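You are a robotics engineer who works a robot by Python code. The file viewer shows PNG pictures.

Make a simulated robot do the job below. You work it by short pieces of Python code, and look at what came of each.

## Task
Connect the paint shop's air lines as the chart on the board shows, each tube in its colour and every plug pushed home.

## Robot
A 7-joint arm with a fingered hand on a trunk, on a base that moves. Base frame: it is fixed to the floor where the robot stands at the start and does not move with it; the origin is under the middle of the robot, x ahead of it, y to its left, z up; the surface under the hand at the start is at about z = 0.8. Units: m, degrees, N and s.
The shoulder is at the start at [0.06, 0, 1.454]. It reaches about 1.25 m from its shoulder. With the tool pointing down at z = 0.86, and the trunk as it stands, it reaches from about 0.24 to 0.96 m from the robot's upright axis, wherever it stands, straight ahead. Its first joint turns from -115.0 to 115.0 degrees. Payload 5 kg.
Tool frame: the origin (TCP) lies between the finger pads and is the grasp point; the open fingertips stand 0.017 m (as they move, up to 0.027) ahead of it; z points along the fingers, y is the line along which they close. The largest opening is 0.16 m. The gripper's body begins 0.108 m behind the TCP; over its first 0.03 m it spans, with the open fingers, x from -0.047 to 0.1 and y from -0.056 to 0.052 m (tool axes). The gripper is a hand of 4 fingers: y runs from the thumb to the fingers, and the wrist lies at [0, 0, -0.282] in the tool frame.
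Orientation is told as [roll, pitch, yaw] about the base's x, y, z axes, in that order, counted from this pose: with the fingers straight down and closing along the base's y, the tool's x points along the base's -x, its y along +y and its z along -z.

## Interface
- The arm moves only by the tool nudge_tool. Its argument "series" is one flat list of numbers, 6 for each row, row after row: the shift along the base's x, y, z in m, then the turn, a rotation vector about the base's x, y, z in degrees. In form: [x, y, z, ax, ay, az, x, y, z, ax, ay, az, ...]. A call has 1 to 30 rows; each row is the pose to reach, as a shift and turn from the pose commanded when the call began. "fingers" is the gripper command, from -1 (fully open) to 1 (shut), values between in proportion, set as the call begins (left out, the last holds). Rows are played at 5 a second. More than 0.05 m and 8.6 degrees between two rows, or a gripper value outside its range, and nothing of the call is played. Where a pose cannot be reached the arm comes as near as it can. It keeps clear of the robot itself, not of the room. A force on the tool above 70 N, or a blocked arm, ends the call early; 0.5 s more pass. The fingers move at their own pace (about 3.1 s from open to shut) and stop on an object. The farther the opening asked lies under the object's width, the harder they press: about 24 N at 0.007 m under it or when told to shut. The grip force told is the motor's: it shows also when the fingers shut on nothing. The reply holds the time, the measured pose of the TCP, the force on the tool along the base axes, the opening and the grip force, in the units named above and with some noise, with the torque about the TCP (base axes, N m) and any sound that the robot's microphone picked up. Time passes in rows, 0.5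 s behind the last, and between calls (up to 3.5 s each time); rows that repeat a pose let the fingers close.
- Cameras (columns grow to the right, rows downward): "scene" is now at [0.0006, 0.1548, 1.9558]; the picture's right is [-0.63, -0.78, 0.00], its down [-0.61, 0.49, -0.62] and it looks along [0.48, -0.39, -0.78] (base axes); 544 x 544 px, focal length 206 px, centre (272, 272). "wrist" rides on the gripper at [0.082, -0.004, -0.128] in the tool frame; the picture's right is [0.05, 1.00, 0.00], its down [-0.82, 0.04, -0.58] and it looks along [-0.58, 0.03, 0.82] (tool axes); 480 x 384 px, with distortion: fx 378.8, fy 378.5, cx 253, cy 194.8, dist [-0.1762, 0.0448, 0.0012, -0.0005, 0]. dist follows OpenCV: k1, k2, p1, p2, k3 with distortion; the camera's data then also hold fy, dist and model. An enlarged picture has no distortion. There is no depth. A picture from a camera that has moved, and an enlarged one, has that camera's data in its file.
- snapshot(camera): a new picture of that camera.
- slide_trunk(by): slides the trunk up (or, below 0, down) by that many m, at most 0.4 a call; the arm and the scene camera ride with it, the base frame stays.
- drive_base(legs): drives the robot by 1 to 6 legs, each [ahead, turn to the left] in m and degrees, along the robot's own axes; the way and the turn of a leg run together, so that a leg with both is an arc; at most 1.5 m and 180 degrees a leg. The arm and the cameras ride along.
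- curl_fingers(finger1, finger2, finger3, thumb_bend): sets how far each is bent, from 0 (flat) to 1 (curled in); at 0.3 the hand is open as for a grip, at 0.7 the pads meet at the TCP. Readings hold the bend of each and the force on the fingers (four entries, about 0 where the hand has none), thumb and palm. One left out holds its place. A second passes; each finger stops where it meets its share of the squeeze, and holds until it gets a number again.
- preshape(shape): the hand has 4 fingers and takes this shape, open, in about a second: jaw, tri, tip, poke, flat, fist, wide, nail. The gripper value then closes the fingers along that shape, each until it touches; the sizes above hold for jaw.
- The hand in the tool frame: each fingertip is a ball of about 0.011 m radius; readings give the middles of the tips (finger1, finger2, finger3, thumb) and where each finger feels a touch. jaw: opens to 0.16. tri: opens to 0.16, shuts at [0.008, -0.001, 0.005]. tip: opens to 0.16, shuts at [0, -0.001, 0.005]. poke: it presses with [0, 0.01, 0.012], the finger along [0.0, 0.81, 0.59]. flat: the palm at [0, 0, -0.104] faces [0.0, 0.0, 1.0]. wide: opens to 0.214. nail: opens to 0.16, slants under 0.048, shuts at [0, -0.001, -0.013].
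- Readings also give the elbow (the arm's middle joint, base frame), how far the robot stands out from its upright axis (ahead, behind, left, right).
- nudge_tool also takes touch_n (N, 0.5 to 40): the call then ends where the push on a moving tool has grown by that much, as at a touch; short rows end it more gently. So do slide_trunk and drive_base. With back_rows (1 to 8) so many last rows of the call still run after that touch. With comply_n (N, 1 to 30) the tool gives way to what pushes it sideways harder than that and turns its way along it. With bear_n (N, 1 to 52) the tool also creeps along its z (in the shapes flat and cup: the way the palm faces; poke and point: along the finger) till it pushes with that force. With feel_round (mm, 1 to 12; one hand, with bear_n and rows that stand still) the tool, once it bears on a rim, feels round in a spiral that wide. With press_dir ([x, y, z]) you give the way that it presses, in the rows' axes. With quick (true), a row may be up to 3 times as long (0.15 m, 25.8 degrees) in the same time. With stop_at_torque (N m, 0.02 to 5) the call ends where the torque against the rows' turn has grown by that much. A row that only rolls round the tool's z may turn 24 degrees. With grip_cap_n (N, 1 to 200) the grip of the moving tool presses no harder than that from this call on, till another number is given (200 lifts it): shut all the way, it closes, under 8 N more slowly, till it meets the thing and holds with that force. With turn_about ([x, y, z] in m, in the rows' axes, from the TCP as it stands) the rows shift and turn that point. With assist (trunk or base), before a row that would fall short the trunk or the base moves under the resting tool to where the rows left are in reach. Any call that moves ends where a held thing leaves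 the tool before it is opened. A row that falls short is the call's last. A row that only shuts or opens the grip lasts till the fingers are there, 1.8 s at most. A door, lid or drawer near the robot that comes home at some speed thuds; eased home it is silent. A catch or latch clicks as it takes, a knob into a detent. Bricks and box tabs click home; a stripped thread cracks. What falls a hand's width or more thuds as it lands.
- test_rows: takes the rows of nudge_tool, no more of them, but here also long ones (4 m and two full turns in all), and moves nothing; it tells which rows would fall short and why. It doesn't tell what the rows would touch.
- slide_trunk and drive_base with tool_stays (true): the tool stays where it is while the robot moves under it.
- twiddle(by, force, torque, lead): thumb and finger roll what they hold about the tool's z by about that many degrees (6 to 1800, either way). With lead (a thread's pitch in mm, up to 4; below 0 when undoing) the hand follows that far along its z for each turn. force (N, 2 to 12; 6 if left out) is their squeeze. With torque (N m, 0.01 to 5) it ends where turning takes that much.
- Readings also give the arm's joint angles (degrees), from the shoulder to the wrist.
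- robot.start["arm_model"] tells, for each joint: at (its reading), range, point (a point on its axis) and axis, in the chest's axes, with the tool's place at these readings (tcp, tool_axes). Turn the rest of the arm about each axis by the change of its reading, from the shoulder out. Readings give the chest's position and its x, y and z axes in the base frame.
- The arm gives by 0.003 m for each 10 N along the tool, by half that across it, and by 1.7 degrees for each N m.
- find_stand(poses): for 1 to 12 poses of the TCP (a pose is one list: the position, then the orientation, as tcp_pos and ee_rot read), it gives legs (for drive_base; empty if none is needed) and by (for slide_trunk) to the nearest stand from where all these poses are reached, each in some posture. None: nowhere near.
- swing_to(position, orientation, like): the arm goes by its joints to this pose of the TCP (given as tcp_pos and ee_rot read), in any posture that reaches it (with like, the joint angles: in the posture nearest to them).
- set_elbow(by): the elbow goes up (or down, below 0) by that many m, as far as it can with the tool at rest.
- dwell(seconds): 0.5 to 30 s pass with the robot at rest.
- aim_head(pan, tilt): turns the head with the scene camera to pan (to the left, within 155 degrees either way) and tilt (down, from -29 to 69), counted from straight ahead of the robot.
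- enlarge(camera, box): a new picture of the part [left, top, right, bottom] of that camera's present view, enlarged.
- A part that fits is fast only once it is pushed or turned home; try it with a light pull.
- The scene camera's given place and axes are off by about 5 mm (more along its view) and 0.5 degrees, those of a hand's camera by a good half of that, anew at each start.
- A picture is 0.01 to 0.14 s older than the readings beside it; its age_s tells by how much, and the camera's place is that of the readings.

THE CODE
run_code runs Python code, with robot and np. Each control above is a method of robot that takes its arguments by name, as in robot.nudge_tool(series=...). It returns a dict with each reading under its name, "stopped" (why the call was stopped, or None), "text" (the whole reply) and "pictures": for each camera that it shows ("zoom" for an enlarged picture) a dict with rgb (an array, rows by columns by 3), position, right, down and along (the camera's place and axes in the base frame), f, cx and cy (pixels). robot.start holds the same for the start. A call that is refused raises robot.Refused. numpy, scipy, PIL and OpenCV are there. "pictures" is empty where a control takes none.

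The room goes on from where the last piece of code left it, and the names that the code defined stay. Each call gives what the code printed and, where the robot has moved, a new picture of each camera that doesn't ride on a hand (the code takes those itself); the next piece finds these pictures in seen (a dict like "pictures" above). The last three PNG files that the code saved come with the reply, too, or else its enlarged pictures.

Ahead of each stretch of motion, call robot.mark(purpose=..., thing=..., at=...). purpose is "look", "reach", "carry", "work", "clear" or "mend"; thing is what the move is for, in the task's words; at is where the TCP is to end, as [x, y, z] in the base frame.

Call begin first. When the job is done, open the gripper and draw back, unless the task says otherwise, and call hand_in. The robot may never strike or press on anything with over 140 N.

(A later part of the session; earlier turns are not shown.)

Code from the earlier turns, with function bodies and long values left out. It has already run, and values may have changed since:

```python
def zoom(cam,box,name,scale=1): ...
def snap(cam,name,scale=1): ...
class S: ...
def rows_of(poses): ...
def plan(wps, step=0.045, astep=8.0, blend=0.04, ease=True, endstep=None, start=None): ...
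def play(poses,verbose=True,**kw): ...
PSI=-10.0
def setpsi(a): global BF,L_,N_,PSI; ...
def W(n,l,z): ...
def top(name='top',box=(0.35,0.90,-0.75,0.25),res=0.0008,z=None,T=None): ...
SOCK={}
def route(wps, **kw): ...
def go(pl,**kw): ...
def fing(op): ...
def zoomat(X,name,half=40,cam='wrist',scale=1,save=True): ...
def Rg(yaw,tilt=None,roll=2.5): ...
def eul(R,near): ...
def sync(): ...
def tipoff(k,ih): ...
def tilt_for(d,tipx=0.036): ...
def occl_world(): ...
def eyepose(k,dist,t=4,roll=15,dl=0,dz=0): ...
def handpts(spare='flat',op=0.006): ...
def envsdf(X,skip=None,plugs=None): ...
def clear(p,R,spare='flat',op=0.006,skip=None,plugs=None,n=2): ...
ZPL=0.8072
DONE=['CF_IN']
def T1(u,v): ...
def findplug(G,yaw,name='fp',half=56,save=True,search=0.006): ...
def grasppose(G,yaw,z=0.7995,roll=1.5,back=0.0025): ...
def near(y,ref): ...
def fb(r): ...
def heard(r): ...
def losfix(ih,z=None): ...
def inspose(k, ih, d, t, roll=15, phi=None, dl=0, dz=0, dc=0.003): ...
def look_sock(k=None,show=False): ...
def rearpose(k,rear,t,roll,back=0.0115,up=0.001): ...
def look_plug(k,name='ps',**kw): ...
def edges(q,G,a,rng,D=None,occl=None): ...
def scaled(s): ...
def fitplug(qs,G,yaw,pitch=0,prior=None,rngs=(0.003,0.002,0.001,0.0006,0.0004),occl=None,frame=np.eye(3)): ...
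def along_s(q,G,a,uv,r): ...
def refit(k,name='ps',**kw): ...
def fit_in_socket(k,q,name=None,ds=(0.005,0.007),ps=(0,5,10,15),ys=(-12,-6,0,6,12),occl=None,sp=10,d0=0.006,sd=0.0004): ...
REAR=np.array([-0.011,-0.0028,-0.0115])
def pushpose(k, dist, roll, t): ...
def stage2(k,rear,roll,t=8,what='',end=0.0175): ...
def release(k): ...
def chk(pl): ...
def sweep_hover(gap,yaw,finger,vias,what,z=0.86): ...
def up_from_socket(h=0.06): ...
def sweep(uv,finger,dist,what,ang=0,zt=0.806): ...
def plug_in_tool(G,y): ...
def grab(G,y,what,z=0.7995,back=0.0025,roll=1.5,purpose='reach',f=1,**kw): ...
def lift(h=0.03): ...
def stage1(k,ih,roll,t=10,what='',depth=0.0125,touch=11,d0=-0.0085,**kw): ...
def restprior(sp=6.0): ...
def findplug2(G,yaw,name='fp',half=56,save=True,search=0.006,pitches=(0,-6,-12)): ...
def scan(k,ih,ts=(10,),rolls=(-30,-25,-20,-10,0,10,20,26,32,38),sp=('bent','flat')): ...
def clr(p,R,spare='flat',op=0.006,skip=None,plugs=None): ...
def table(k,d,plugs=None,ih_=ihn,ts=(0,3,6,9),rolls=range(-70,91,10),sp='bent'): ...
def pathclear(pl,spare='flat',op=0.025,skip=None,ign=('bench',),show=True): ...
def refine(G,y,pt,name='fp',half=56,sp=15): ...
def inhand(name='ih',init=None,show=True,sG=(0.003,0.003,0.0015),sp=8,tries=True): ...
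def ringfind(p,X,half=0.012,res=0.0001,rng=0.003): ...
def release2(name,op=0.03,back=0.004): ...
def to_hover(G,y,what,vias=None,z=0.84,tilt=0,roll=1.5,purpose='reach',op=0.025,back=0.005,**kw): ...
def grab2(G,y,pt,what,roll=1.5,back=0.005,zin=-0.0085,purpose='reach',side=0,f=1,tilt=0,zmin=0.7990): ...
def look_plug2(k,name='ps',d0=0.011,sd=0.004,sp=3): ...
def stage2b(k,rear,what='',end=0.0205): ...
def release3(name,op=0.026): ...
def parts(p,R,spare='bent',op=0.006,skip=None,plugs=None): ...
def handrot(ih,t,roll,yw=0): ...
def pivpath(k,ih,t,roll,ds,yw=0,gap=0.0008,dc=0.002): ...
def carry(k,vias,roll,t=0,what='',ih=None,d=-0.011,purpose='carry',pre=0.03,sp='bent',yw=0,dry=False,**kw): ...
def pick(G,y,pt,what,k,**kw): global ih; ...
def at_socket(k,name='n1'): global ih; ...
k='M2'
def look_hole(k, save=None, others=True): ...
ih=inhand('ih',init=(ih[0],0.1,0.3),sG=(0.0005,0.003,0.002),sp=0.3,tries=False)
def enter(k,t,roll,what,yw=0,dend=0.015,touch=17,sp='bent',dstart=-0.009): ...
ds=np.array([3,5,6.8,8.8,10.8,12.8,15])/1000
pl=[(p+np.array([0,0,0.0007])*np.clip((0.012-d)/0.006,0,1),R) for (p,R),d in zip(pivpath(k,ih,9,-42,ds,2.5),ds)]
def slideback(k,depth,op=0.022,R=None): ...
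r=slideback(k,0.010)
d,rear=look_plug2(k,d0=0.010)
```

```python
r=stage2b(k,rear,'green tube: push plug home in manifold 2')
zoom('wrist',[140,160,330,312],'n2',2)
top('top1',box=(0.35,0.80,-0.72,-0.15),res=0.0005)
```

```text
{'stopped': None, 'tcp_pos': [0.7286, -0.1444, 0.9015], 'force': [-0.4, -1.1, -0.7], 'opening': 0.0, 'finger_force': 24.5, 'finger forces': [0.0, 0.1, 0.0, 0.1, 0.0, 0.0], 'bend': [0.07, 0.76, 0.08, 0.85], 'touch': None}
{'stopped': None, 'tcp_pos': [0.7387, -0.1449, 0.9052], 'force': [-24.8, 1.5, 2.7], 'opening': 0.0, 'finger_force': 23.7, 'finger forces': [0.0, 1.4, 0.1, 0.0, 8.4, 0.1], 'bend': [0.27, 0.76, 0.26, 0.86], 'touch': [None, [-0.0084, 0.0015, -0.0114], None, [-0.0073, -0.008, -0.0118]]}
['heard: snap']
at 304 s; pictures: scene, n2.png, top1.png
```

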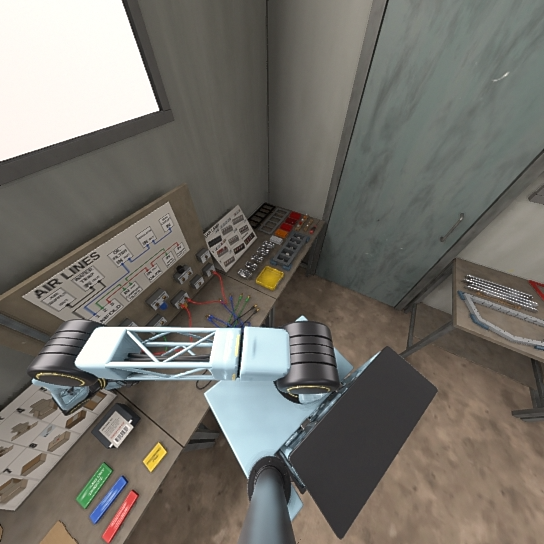

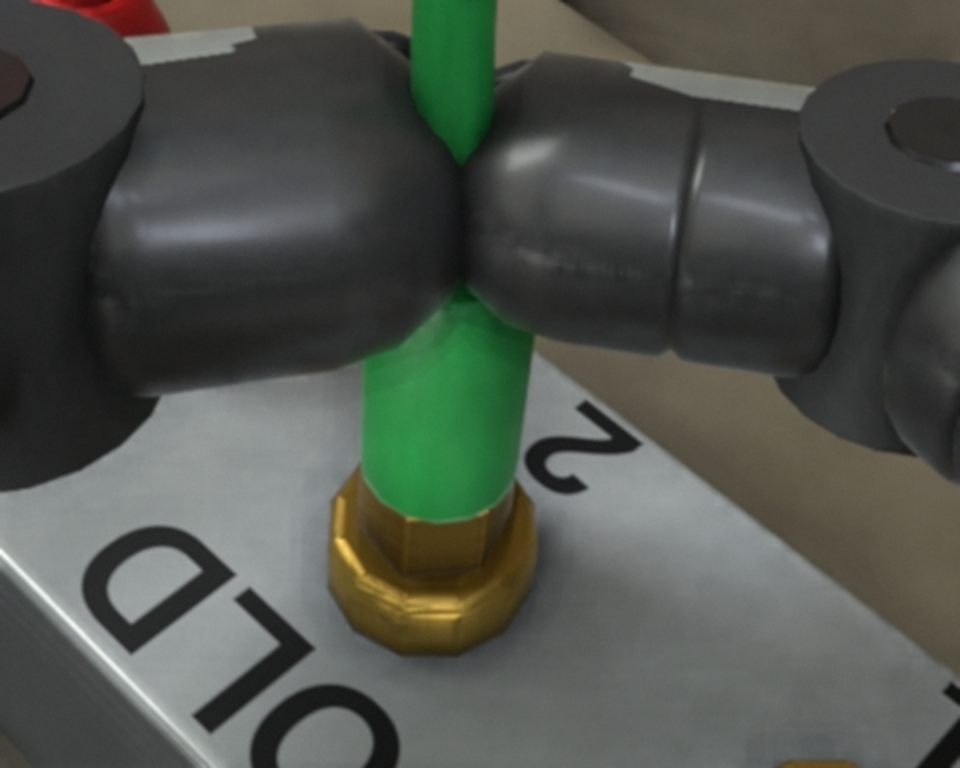

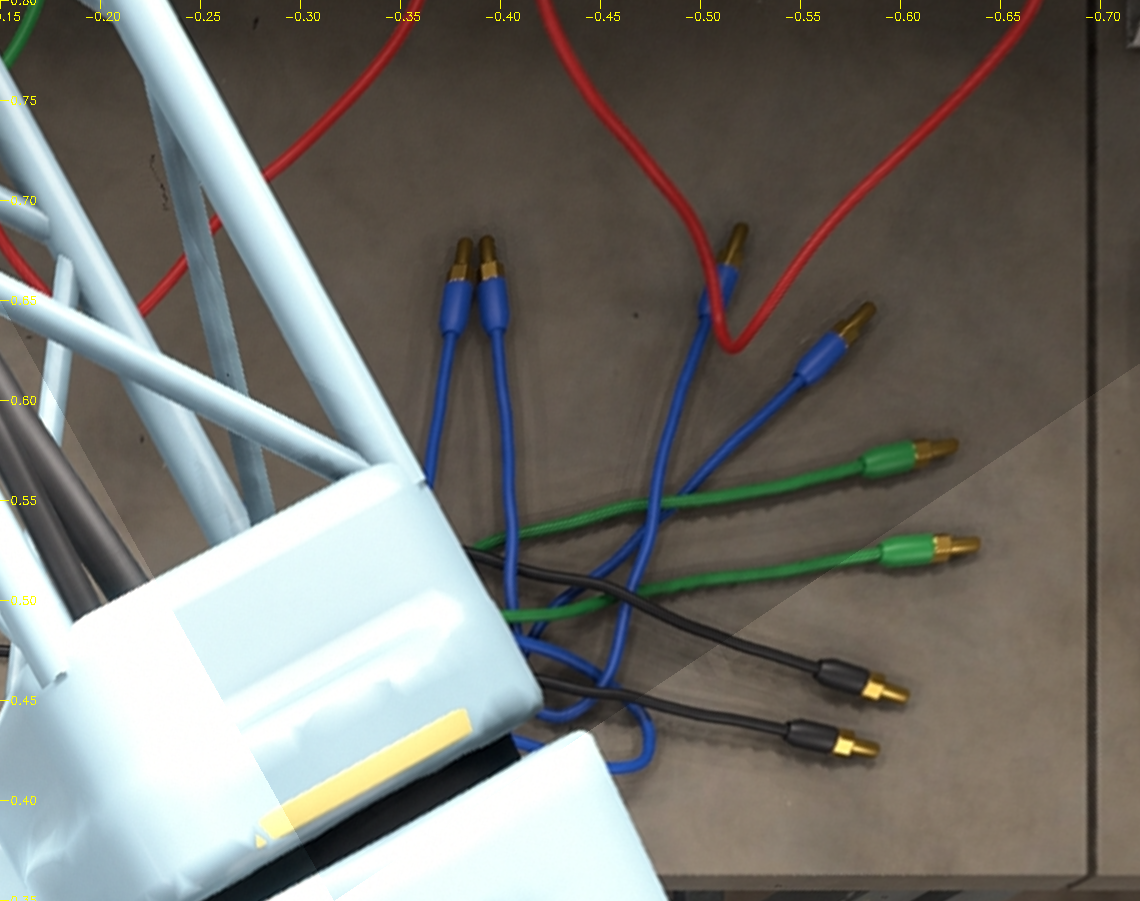

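```python
DONE.append('M2')
release3('manifold 2')
G=W(0.537,-0.277,ZPL); y=65+PSI
r=to_hover(G,y,'blue tube: first plug',vias=[(W(0.67,0.0,1.0),[-22,-3,10]),(W(0.56,-0.20,0.99),[-2,0,45])])
G,y,pt=findplug2(G,y,search=0.012)
top('top1',box=(0.35,0.80,-0.72,-0.15),res=0.0005)
```

```text
{'stopped': None, 'tcp_pos': [0.7263, -0.1294, 0.9206], 'force': [-0.3, -0.6, 0.1], 'opening': 0.0264, 'finger_force': 0.0, 'finger forces': [0.0, 0.0, 0.0, 0.0, 0.0, 0.0], 'bend': [0.02, 0.69, 0.01, 0.53], 'touch': None}
clear 23 54 88 103 114 128 134 144 158 153 132 120 118 120 plugM2
14 {'stopped': None, 'clock': 308.8, 'tcp_pos': [0.4769, -0.3622, 0.8423], 'ee_rot': [1.6, 0.2, 55.6], 'force': [0.6, 0.2, 0.0], 'moment': [-0.01, -0.03, 0.01], 'opening': 0.0262, 'finger_force': 0.0, 'joint angles': [-5.3, 70.2, 12.3, 116.1, -109.9, 12.2, -57.1]}
plug [ 0.5411 -0.2738  0.8072] yaw 60.0 pitch -4.0 inl 0.98 score 59
plug [ 0.5408 -0.2745  0.8084] yaw 60.1 pitch -4.7 inl 0.98 score 59
at 309 s; pictures: scene, n1.png, fp.png, top1.png
```

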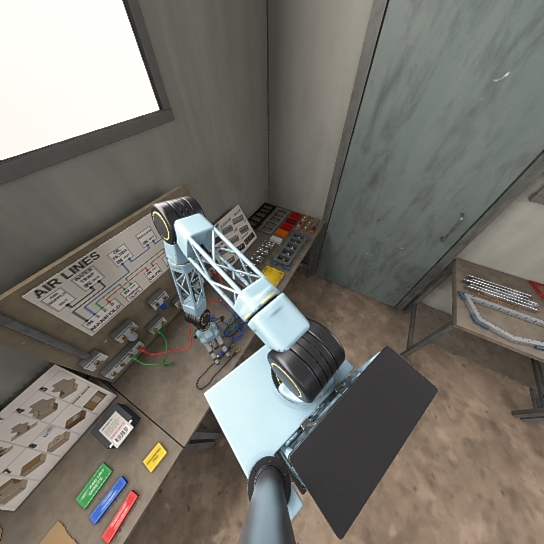

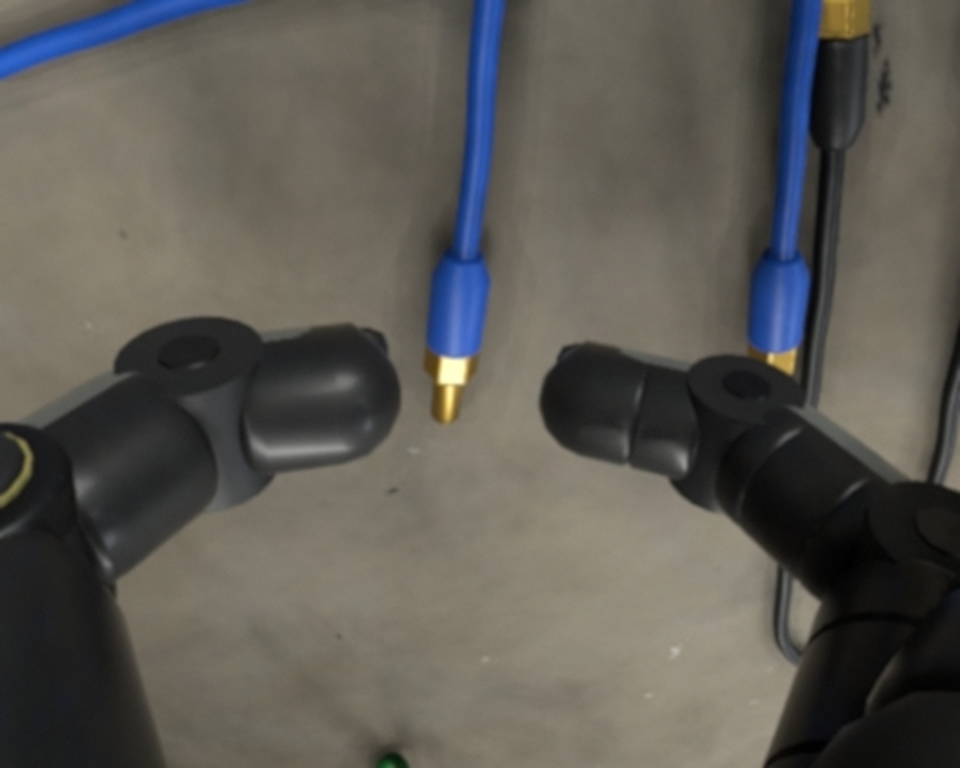

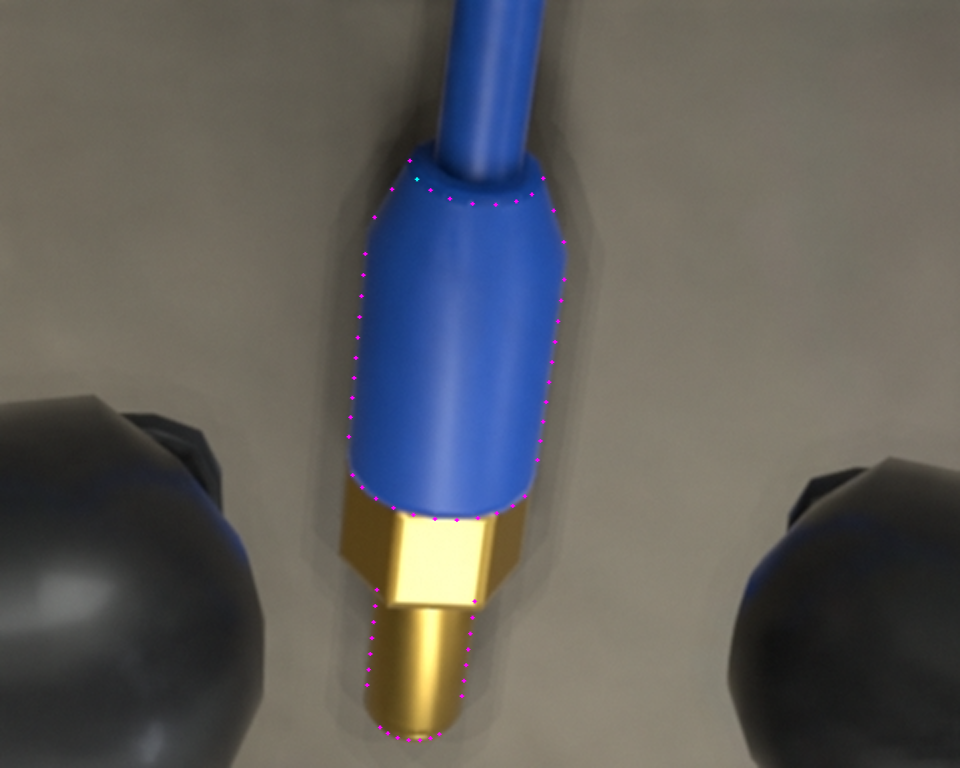

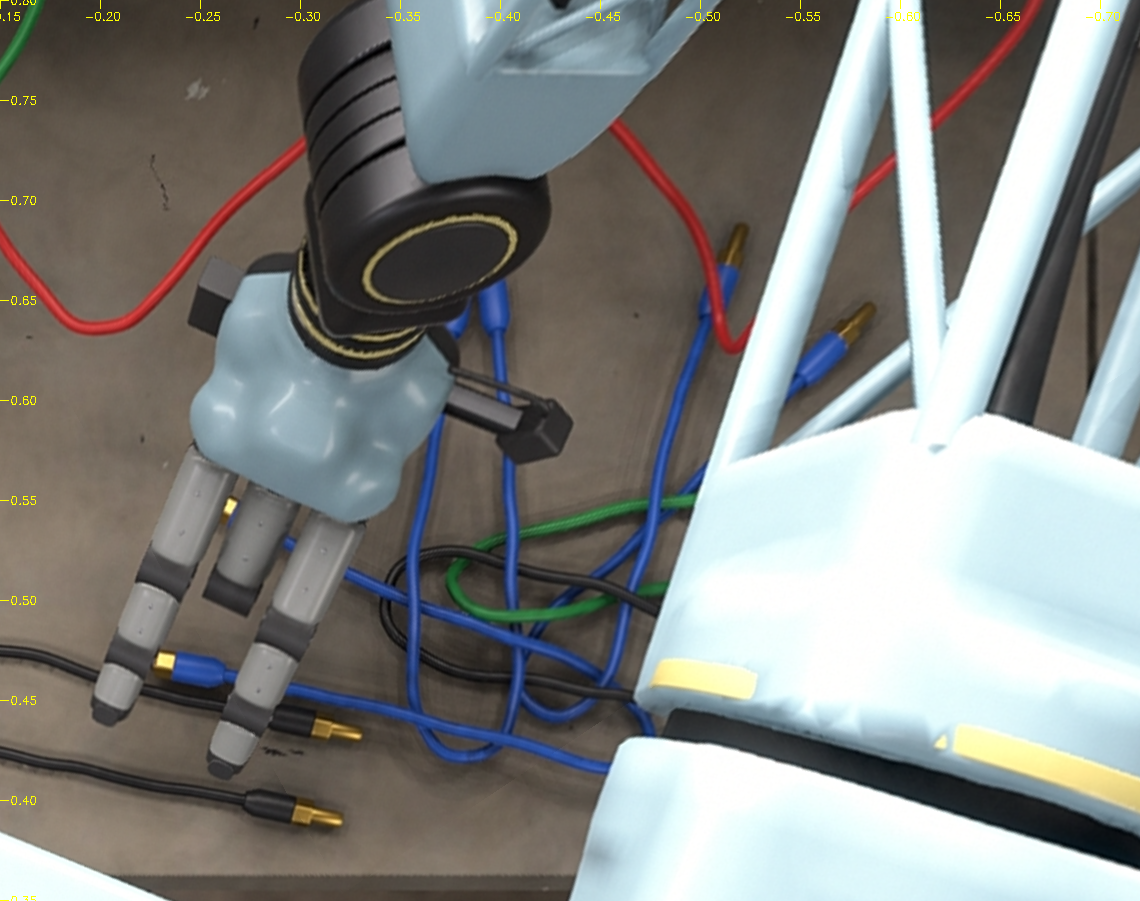

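```python
top('top2',box=(0.40,0.57,-0.52,-0.30),res=0.0002)
```

```text
at 309 s; pictures: top2.png
```

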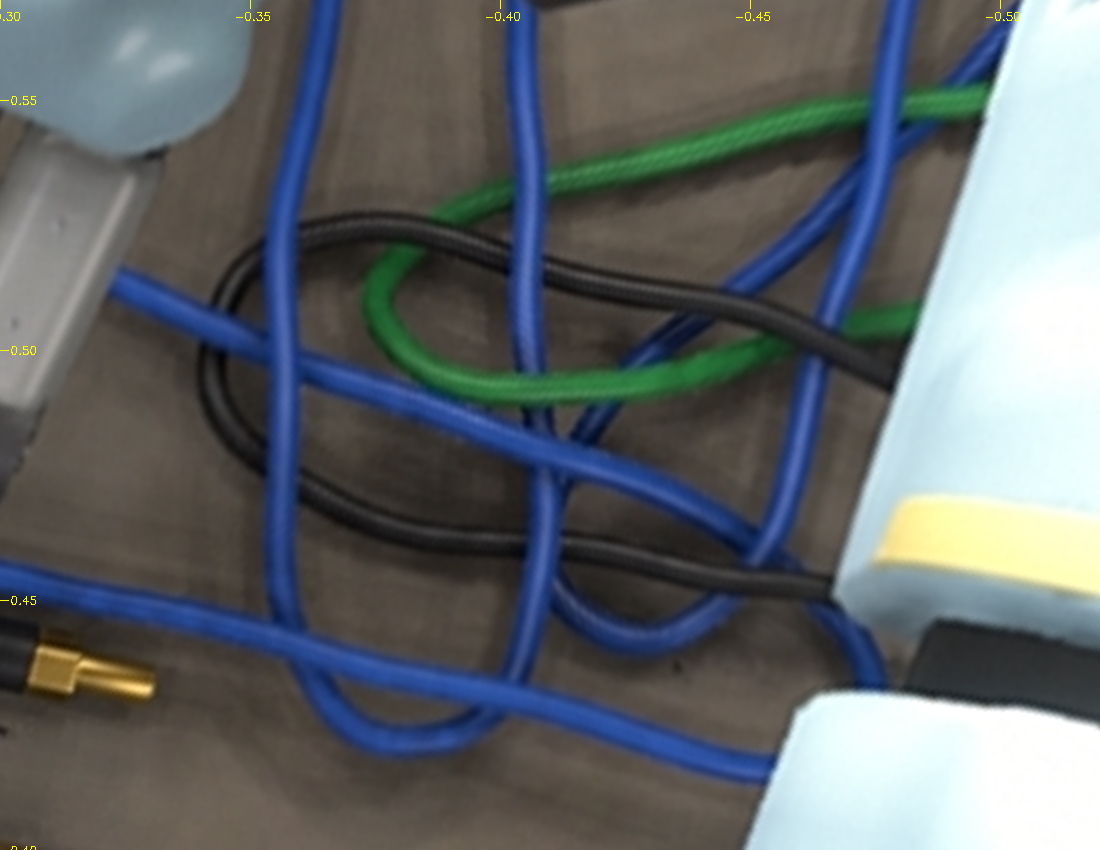

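```python
k='M1'
if pick(G,y,pt,'blue tube: first plug',k):
    sync(); pl=route([(W(.55,-.22,0.90),eul(Rg(60+PSI,-10,0),50)),(W(.555,-.10,1.03),eul(Rg(70+PSI,-20,0),60))],step=0.03,blend=0.02)
    if chk(pl):
        r=go(pl,touch_n=None,verbose=False) if False else go(pl,verbose=False); print(fb(r)); heard(r)
        top('top1'); snap('wrist','n1',2)
```

```text
{'stopped': None, 'tcp_pos': [0.4798, -0.3628, 0.8006], 'force': [0.7, -0.1, 0.5], 'opening': 0.0262, 'finger_force': 0.0, 'finger forces': [0.0, 0.1, 0.0, 0.0, 0.0, 0.1], 'bend': [0.02, 0.69, 0.01, 0.54], 'touch': None}
{'stopped': None, 'tcp_pos': [0.4797, -0.3626, 0.8007], 'force': [-0.8, 0.7, -0.2], 'opening': 0.0089, 'finger_force': 24.2, 'finger forces': [0.1, 12.0, 0.1, 0.1, 11.5, 0.0], 'bend': [0.04, 0.74, 0.04, 0.58], 'touch': [None, [-0.0005, 0.0041, -0.0119], None, [-0.0003, -0.0077, -0.0123]]}
expected in hand [-6.8 -2.3 -9.3] [-0.1 -4.9]
in hand G [-5.6 -2.2 -9.4] yaw 0.4 pitch -6.0 inl 1.00 score 37 scale 1.006
{'stopped': None, 'tcp_pos': [0.4807, -0.3622, 0.8261], 'force': [0.1, -0.6, -0.6], 'opening': 0.0061, 'finger_force': 23.9, 'finger forces': [0.0, 20.0, 0.0, 0.0, 19.3, 0.0], 'bend': [0.25, 0.74, 0.21, 0.87], 'touch': [None, [0.0, 0.0037, -0.0112], None, [0.0001, -0.0086, -0.011]]}
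in hand G [-5.7 -2.1 -8.8] yaw 0.3 pitch -5.2 inl 0.93 score 34 scale 0.999
{'stopped': None, 'tcp_pos': [0.5283, -0.1905, 1.033], 'force': [-0.1, -0.3, 0.0], 'opening': 0.0056, 'finger_force': 23.0, 'finger forces': [0.0, 19.6, 0.1, 0.0, 19.1, 0.0], 'bend': [0.27, 0.74, 0.26, 0.87], 'touch': [None, [-0.0004, 0.0036, -0.0111], None, [0.0001, -0.0079, -0.0104]]}
at 317 s; pictures: scene, ih.png, top1.png, n1.png
```

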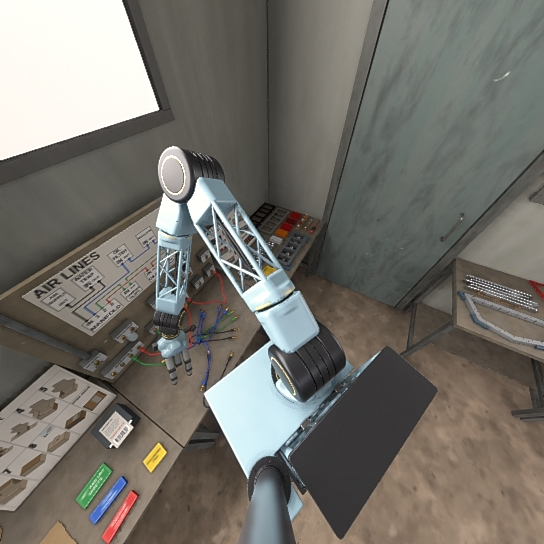

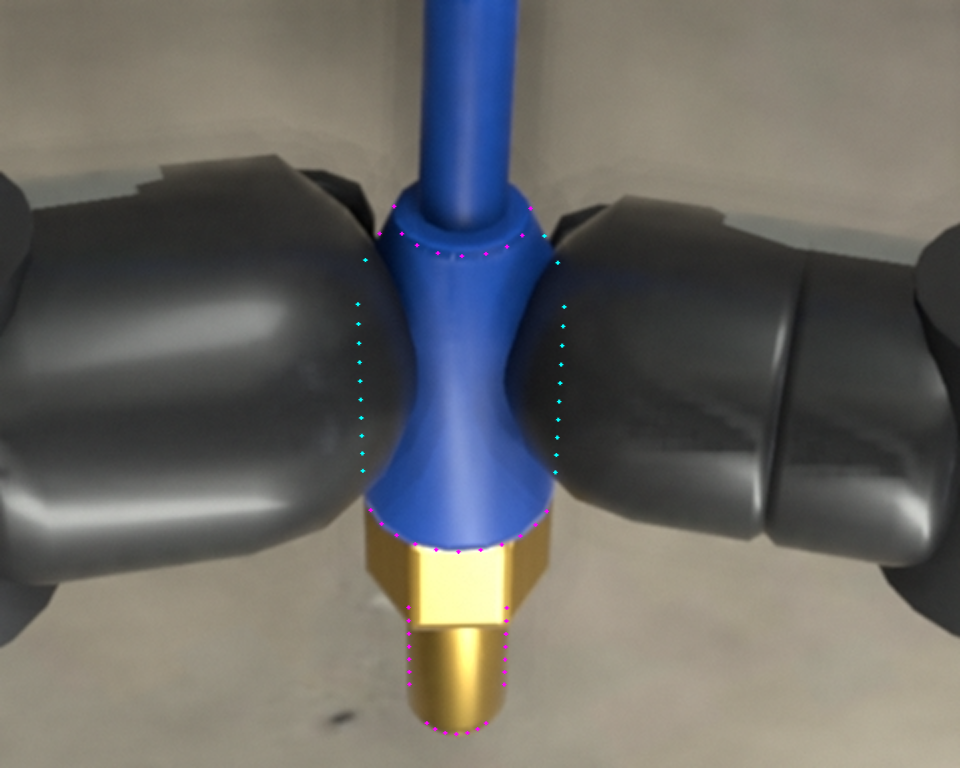

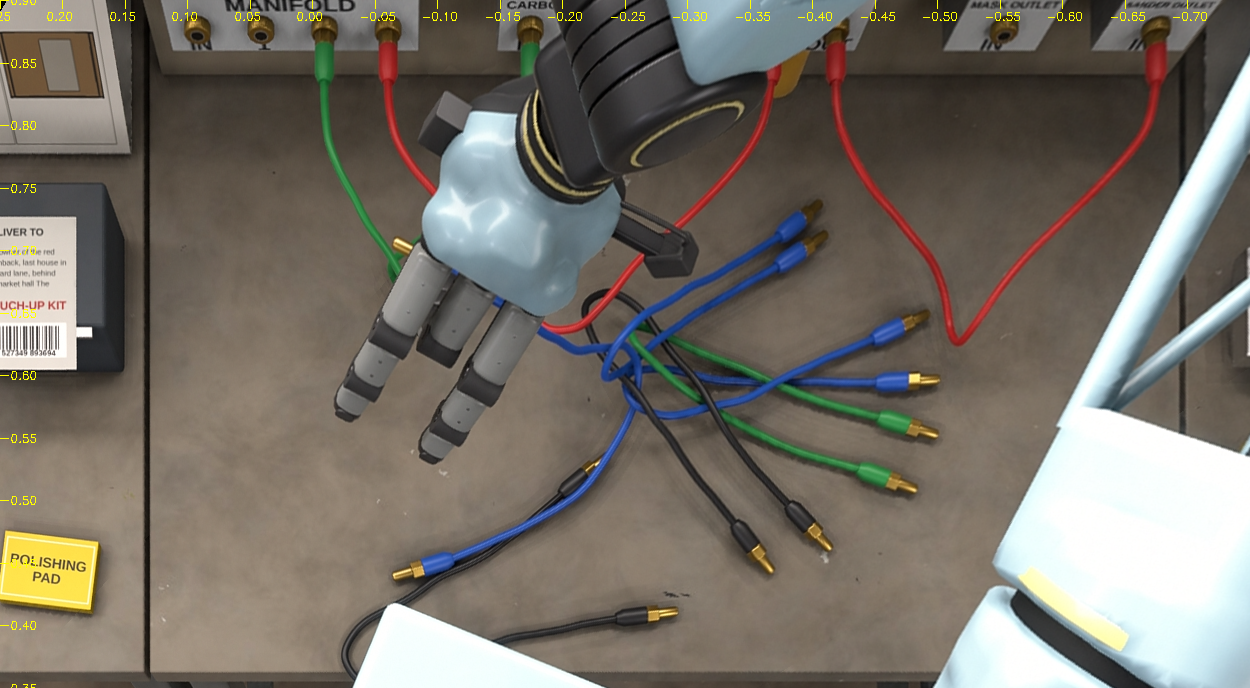

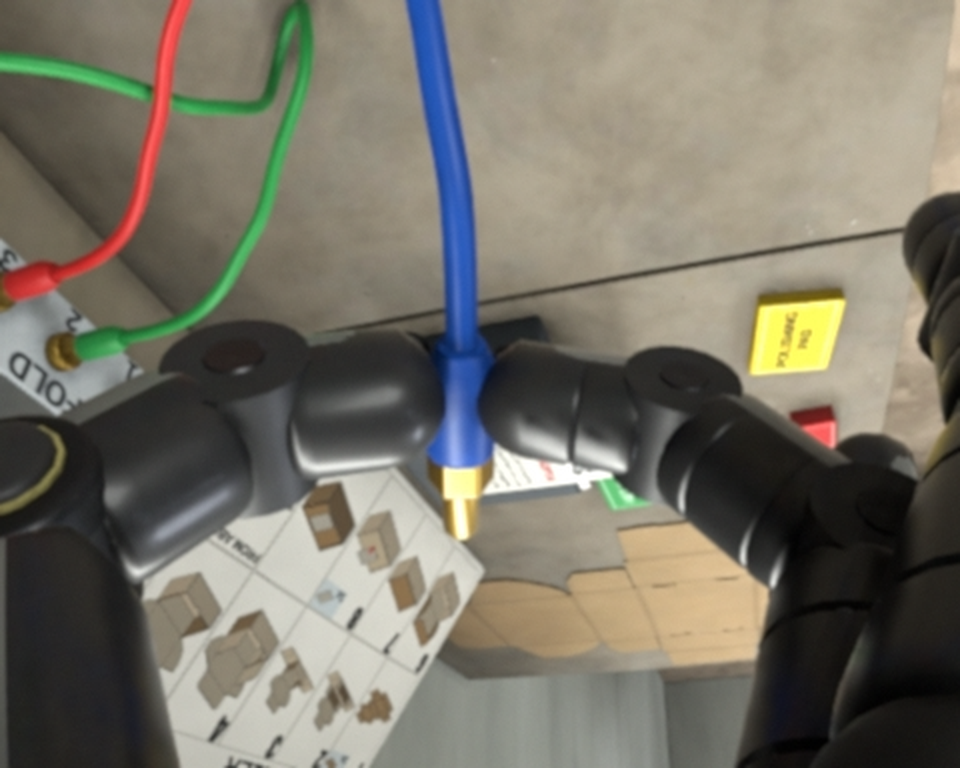

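```python
sync(); pl=route([(W(.555,-.17,1.13),eul(Rg(70+PSI,-30,0),60)),(W(.555,-.20,1.19),eul(Rg(70+PSI,-32,0),60))],step=0.025,blend=0.02)
if chk(pl):
    r=go(pl,verbose=False); print(fb(r)); heard(r)
    top('top1'); zoomat(W(0.53,-0.28,0.92),'n3',60,cam='scene',scale=2)
```

```text
{'stopped': None, 'tcp_pos': [0.5115, -0.2871, 1.1909], 'force': [0.1, 0.7, -0.9], 'opening': 0.0052, 'finger_force': 24.1, 'finger forces': [0.0, 19.4, 0.0, 0.0, 18.8, 0.0], 'bend': [0.27, 0.74, 0.26, 0.87], 'touch': [None, [0.0007, 0.0032, -0.0098], None, [-0.0003, -0.0075, -0.0123]]}
at 319 s; pictures: scene, top1.png, n3.png
```

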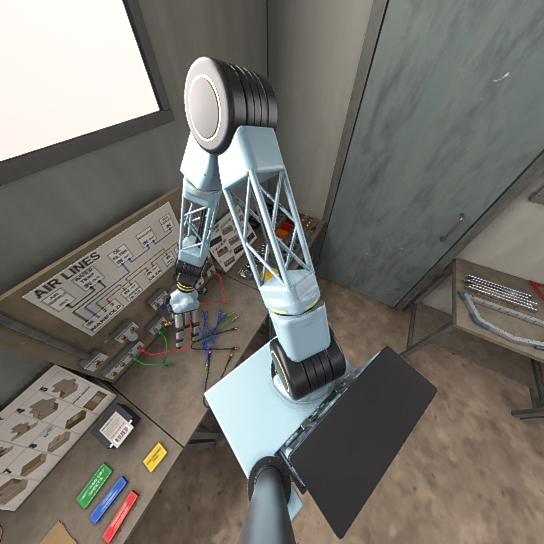

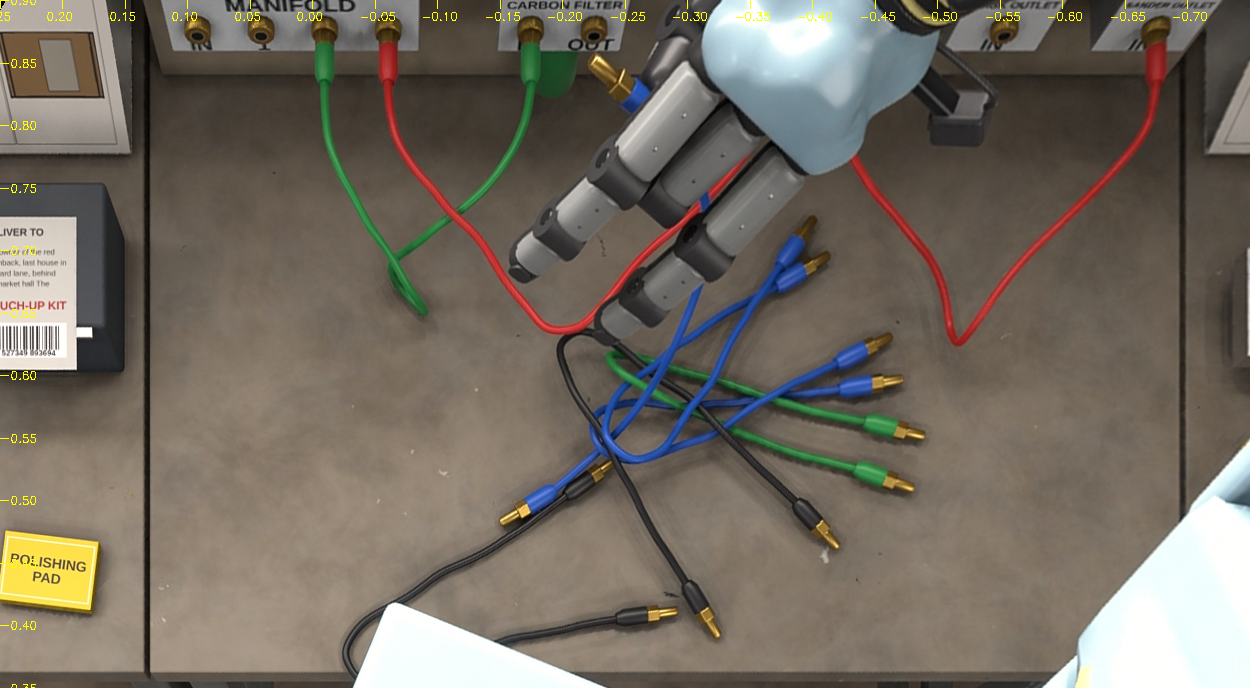

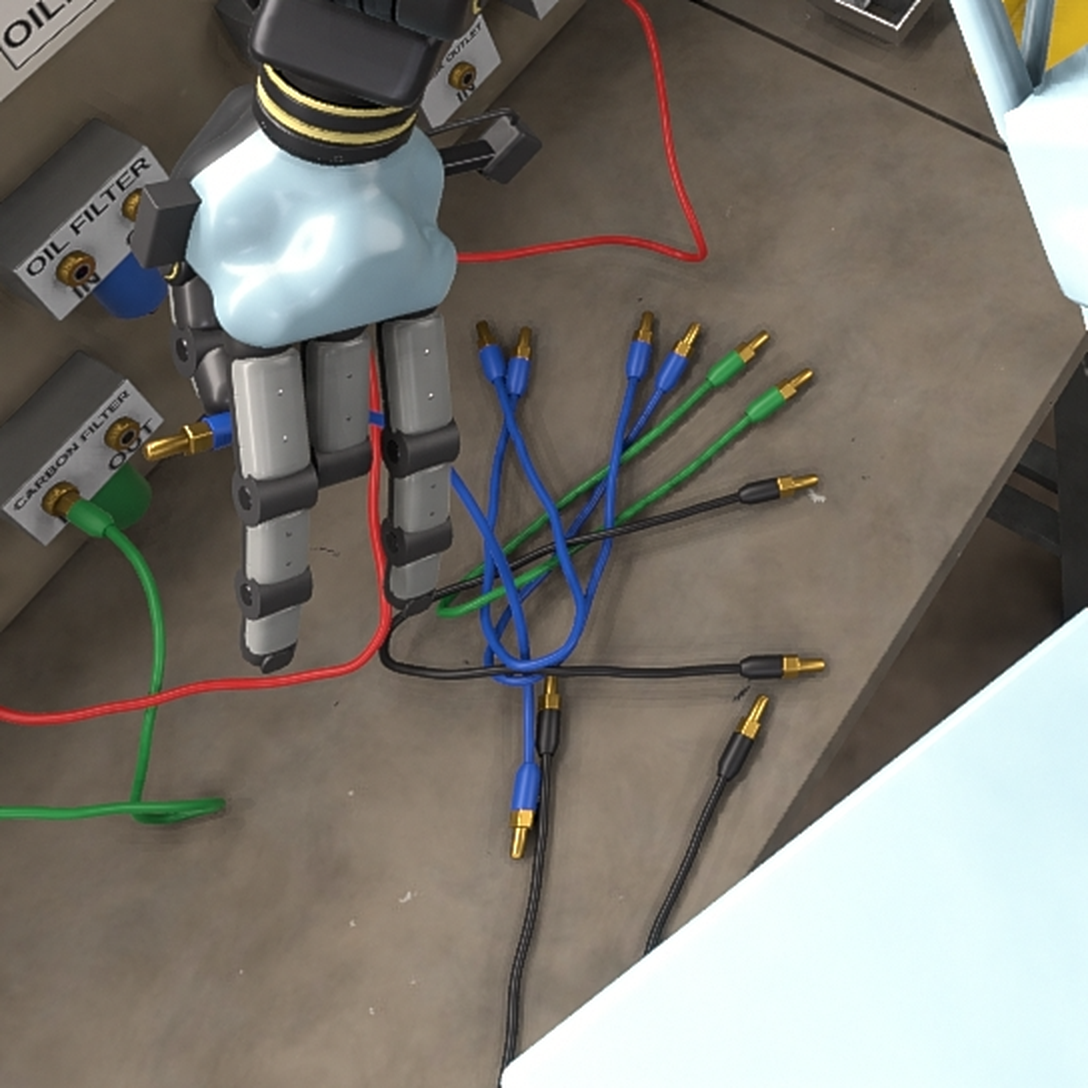

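```python
sync(); pl=route([(W(.555,-.25,1.28),eul(Rg(70+PSI,-35,0),60)),(W(.555,-.26,1.385),eul(Rg(70+PSI,-35,0),60))],step=0.025,blend=0.02)
if chk(pl):
    r=go(pl,verbose=False); print(fb(r),r['joint angles']); heard(r)
    top('top1'); zoomat(W(0.53,-0.28,0.92),'n3',60,cam='scene',scale=2)
```

```text
{'stopped': None, 'tcp_pos': [0.5019, -0.3483, 1.3857], 'force': [0.2, -0.2, 0.1], 'opening': 0.0052, 'finger_force': 24.2, 'finger forces': [0.0, 19.9, 0.0, 0.0, 18.7, 0.0], 'bend': [0.27, 0.74, 0.26, 0.87], 'touch': [None, [-0.0004, 0.004, -0.0101], None, [0.0007, -0.0082, -0.0108]]} [16.5, 11.2, 19.3, 127.6, -137.8, -50.4, -30.0]
at 323 s; pictures: scene, top1.png, n3.png
```

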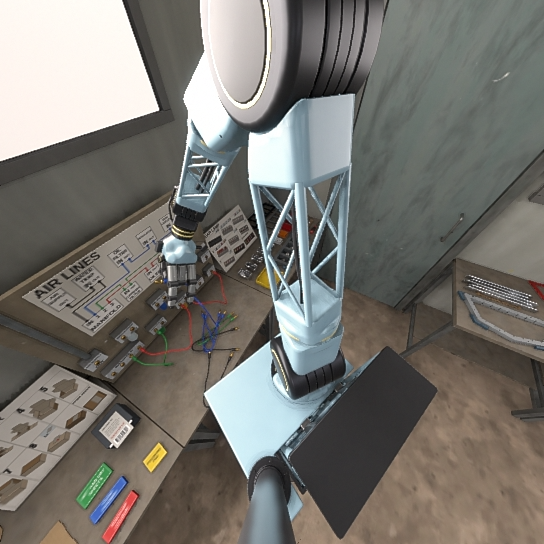

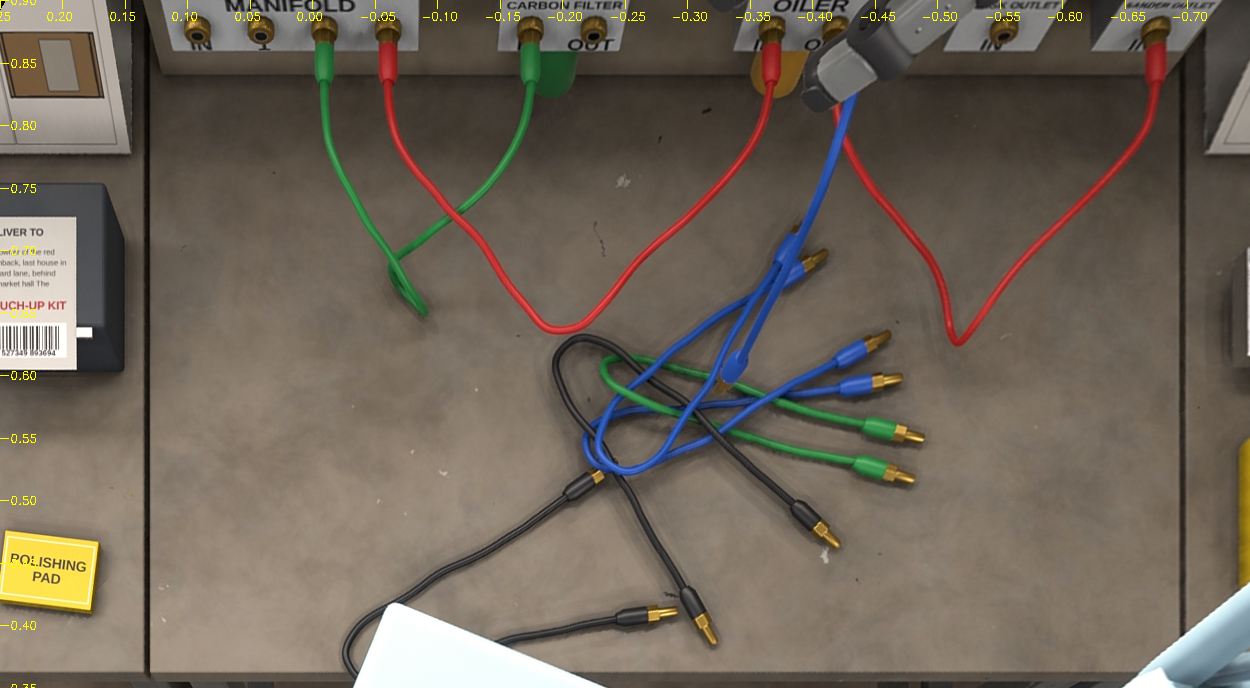

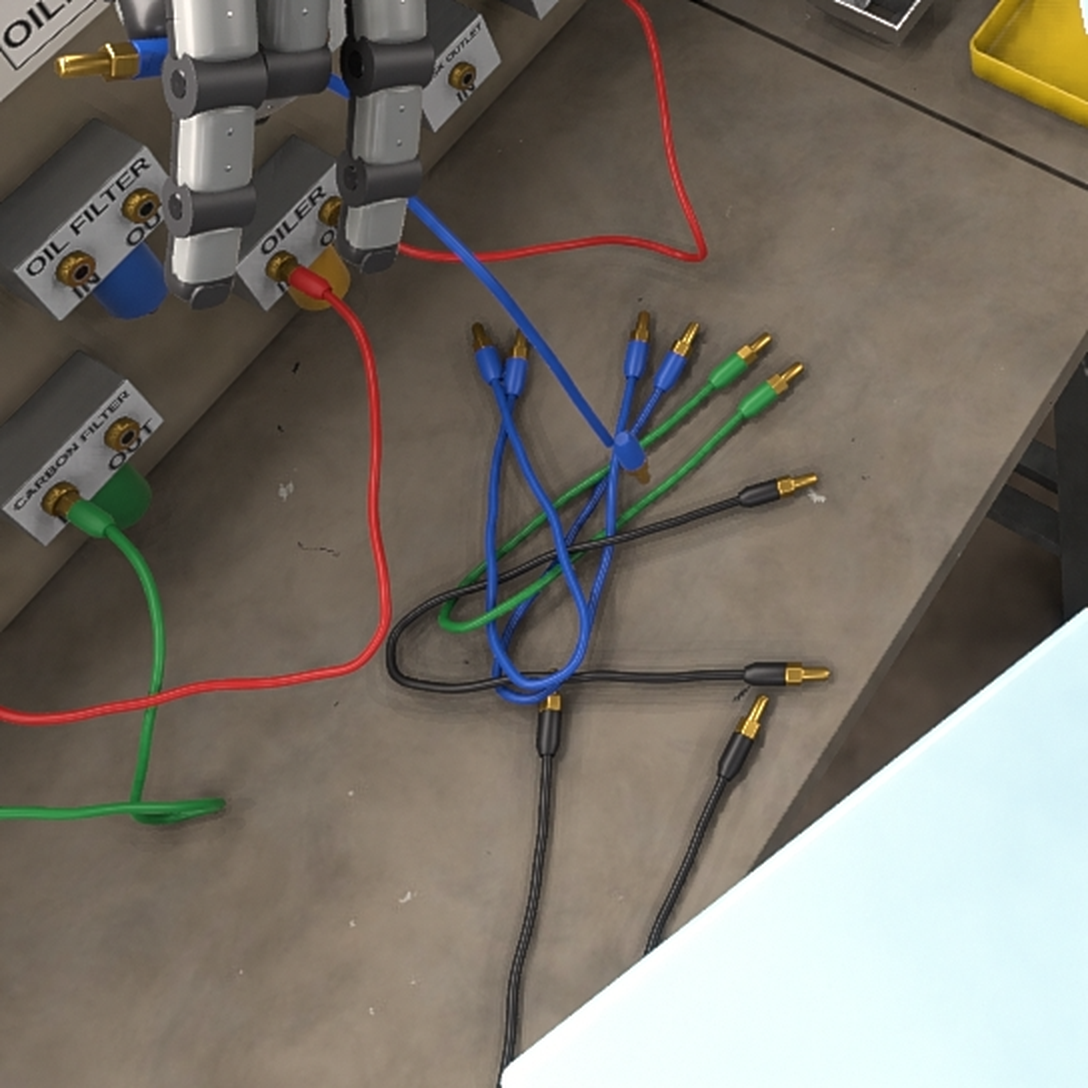

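```python
ih=inhand('ih',init=ih,sG=(0.0005,0.003,0.002),sp=3,tries=False)
def scan2(k,ih,ts,rolls,ds=(0.011,0.019),yw=0,sp='bent'):
    for t in ts:
        print(k,'t',t,' '.join('%d:'%ro+'/'.join('%.0f'%(clr(*pivpath(k,ih,t,ro,[d],yw)[0],sp,skip=k)[0]*1000) for d in ds) for ro in rolls))
scan2('M1',ih,(0,3,6,9),range(-65,-15,5))
scan2('M1',ih,(3,),range(-65,-15,5),sp='flat')
for ro in(-55,-50,-45,-35): print(ro,parts(*pivpath('M1',ih,3,ro,[0.019])[0],'bent',0.005,'M1'))
```

```text
in hand G [-5.8 -2.3 -8.7] yaw 0.3 pitch -1.8 inl 0.73 score 27 scale 1.012
M1 t 0 -65:8/4 -60:7/4 -55:1/-3 -50:-3/-11 -45:-3/-11 -40:-3/-11 -35:-11/-11 -30:-12/-15 -25:-12/-15 -20:-12/-15
M1 t 3 -65:8/6 -60:10/6 -55:6/-1 -50:3/-5 -45:3/-5 -40:0/-5 -35:-6/-11 -30:-6/-13 -25:-5/-13 -20:-5/-13
M1 t 6 -65:7/8 -60:9/7 -55:10/3 -50:9/1 -45:8/0 -40:4/-1 -35:0/-8 -30:0/-8 -25:1/-7 -20:1/-6
M1 t 9 -65:6/7 -60:9/9 -55:12/8 -50:11/6 -45:11/6 -40:9/3 -35:7/-1 -30:7/-1 -25:6/-1 -20:2/-1
M1 t 3 -65:-11/-11 -60:-6/-5 -55:0/-1 -50:3/-5 -45:3/-5 -40:0/-5 -35:-6/-11 -30:-6/-13 -25:-5/-13 -20:-5/-13
-55 th-bossM1 11  f3-boxMAN 5  palm-boxAS -1  
-50 th-bossM1 11  f3-boxMAN 4  palm-boxAS -5  
-45 th-bossM1 11  f3-boxMAN 4  palm-boxAS -5  
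-35 th-bossM1 11  f3-boxMAN 5  palm-bossAS -11
at 326 s; pictures: ih.png
```

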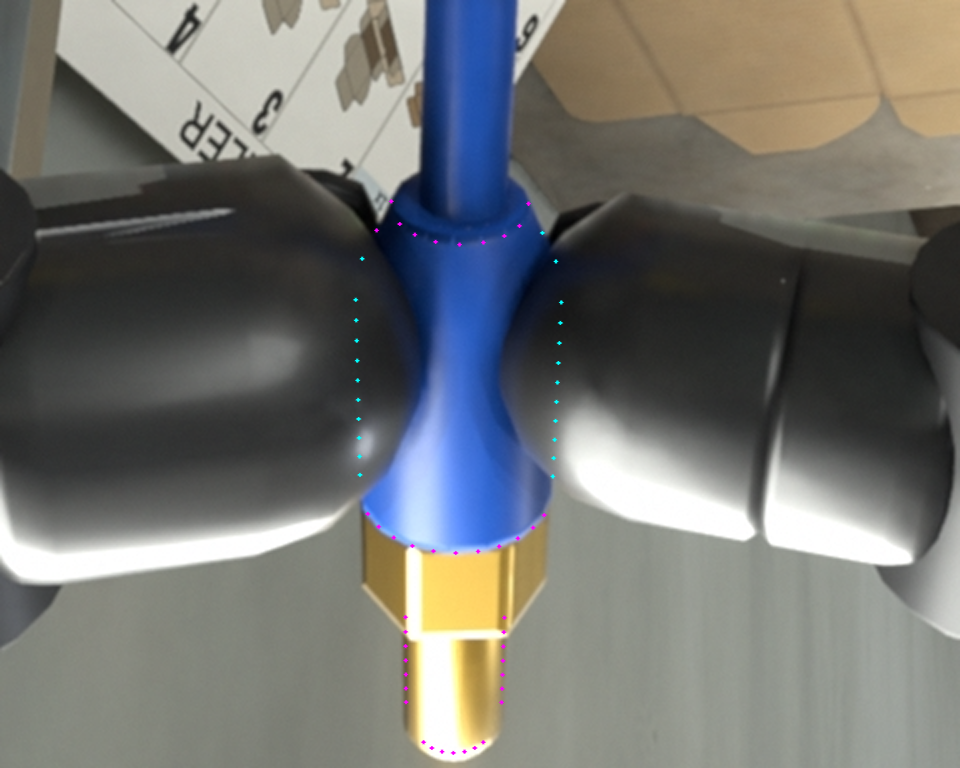

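```python
E=lambda yaw,tilt=0,roll=0: eul(Rg(yaw+PSI,tilt,roll),yaw+PSI)
r=carry(k,[(W(.52,-.08,1.385),E(72,-30)),(W(.505,.015,1.35),E(75,-22)),(W(.51,.02,1.20),E(72,-12)),(W(.55,.025,1.08),E(50,-6,-8)),(W(.64,.035,0.98),E(15,-6,-35))],-56,t=5,what='blue tube: plug to manifold 1',ih=ih,step=0.032,blend=0.03)
if r: at_socket(k); top('top1')
```

```text
clear 219 225 231 236 242 247 252 255 249 244 242 241 239 237 233 228 217 202 189 178 166 140 113 84 54 27 12 10 bench
would fall short: row 27, 28 (row 27: the arm would meet the robot's body; short by 0.019 m and 2.0 degrees; another posture of the arm reaches the last pose; with assist the robot looks for a place from which the rows are in reach)
fingertips at the last pose, as now bent (base frame): [[0.714, -0.054, 0.824], [0.736, -0.087, 0.904], [0.774, -0.057, 0.828], [0.734, -0.102, 0.928]]
at 329 s; pictures: scene
```

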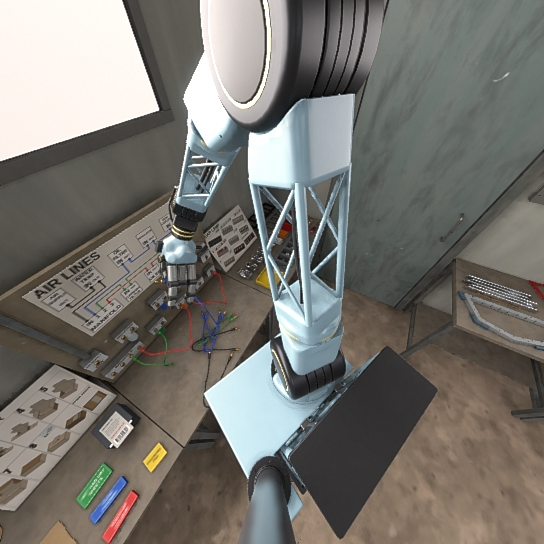

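```python
sync()
def tst(k,vias,roll,t,dend=0.022):
    p1,R1=pivpath(k,ih,t,roll,[-0.011])[0]; e1=eul(R1,vias[-1][1][2]); p2,_=pivpath(k,ih,t,roll,[dend])[0]
    pl=route(vias+[(p1-N_*0.03,e1),(p1,e1)],step=0.036,astep=8.3,blend=0.03)
    pl=[pl[int(i)] for i in np.linspace(0,len(pl)-1,min(29,len(pl)))]+[(p2,R1)]
    return robot.test_rows(series=rows_of(pl))['text'].split('\n')[0]
V=[(W(.52,-.08,1.385),E(72,-30)),(W(.505,.015,1.35),E(75,-22)),(W(.51,.02,1.20),E(72,-12)),(W(.55,.025,1.08),E(50,-6,-8)),(W(.64,.035,0.98),E(15,-6,-35))]
for ro,t in((-56,5),(-50,7),(-46,7),(-42,8),(-35,9)): print(ro,t,tst(k,V,ro,t))
V2=[(W(.52,-.08,1.385),E(60,-20,-10)),(W(.505,.015,1.35),E(60,-10,-25)),(W(.51,.02,1.20),E(55,-5,-35)),(W(.55,.025,1.08),E(35,-6,-45)),(W(.64,.035,0.98),E(10,-6,-52))]
for ro,t in((-56,5),(-50,7)): print(ro,t,tst(k,V2,ro,t))
```

```text
-56 5 would fall short: row 25, 26, 27 (row 25: the arm would meet the robot's body; short by 0.022 m and 3.0 degrees; another posture of the arm reaches the last pose; with assist the robot looks for a place from which the rows are in reach)
-50 7 would fall short: row 27 (row 27: the arm would meet the robot's body; short by 0.012 m and 0.0 degrees; another posture of the arm reaches the last pose; with assist the robot looks for a place from which the rows are in reach)
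-46 7 every row is in reach
-42 8 every row is in reach
-35 9 every row is in reach
-56 5 would fall short: row 7, 8, 9, 10, 11, 12, 13, 14, 15, 16, 17, 18, 19, 20, 21, 22, 23, 24, 25 (row 7: the arm would meet the robot's body; short by 0.024 m and 4.0 degrees; another posture of the arm reaches the last pose; with assist the robot looks for a place from which the rows are in reach)
-50 7 would fall short: row 7, 8, 9, 10, 11, 12, 13, 14, 15, 16, 17, 18, 19, 20, 21, 22, 23, 24, 25, 26 (row 7: joint 5 at its end (1 is at the shoulder); short by 0.034 m and 6.0 degrees; another posture of the arm reaches the last pose; with assist the robot looks for a place from which the rows are in reach)
at 329 s; pictures: scene
```

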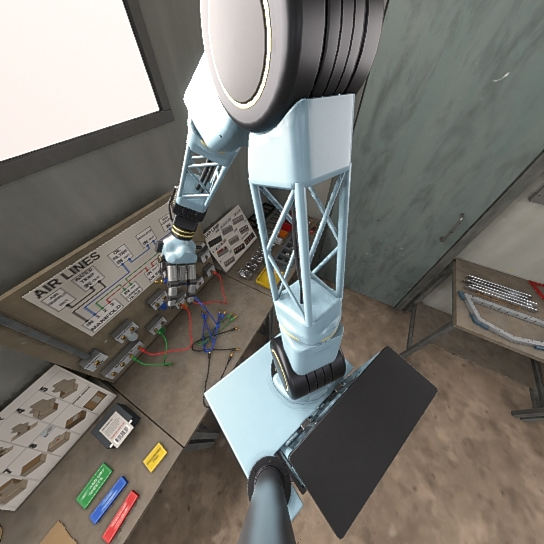

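```python
r=carry(k,V,-45,t=7,what='blue tube: plug to manifold 1',ih=ih,step=0.032,blend=0.03)
if r: at_socket(k); top('top1')
```

```text
clear 219 225 231 236 242 247 252 255 249 244 242 241 239 237 233 228 217 202 189 178 166 140 112 84 58 33 18 17 bench
28 {'stopped': None, 'clock': 335.7, 'tcp_pos': [0.7363, -0.1046, 0.9041], 'ee_rot': [-45.5, -6.5, -3.3], 'force': [-0.1, -0.3, -0.7], 'moment': [0.02, 0.01, 0.0], 'opening': 0.0045, 'finger_force': 24.1, 'joint angles': [-85.7, 99.5, -58.6, 63.5, -149.9, -59.1, 115.7]}
{'stopped': None, 'tcp_pos': [0.7363, -0.1046, 0.9041], 'force': [-0.1, -0.3, -0.7], 'opening': 0.0045, 'finger_force': 24.1, 'finger forces': [0.1, 19.7, 0.0, 0.0, 20.6, 0.0], 'bend': [0.27, 0.74, 0.27, 0.87], 'touch': [None, [0.0013, 0.0038, -0.0063], None, [0.0006, -0.0079, -0.0069]]}
holes [('M_IN', 0.6, [1.0, 3.0]), ('M1', 0.6, [1.3, 3.0])] offset [1.1 0.8 2.5]
in hand G [-5.7 -2.6 -7.2] yaw -0.1 pitch 0.2 inl 0.92 score 33 scale 0.998
tip from mouth (n,l,z) mm [-10.1  -5.4  -0.2] plug yaw 6.3 pitch 6.8
at 336 s; pictures: scene, ih.png, n1.png, top1.png
```

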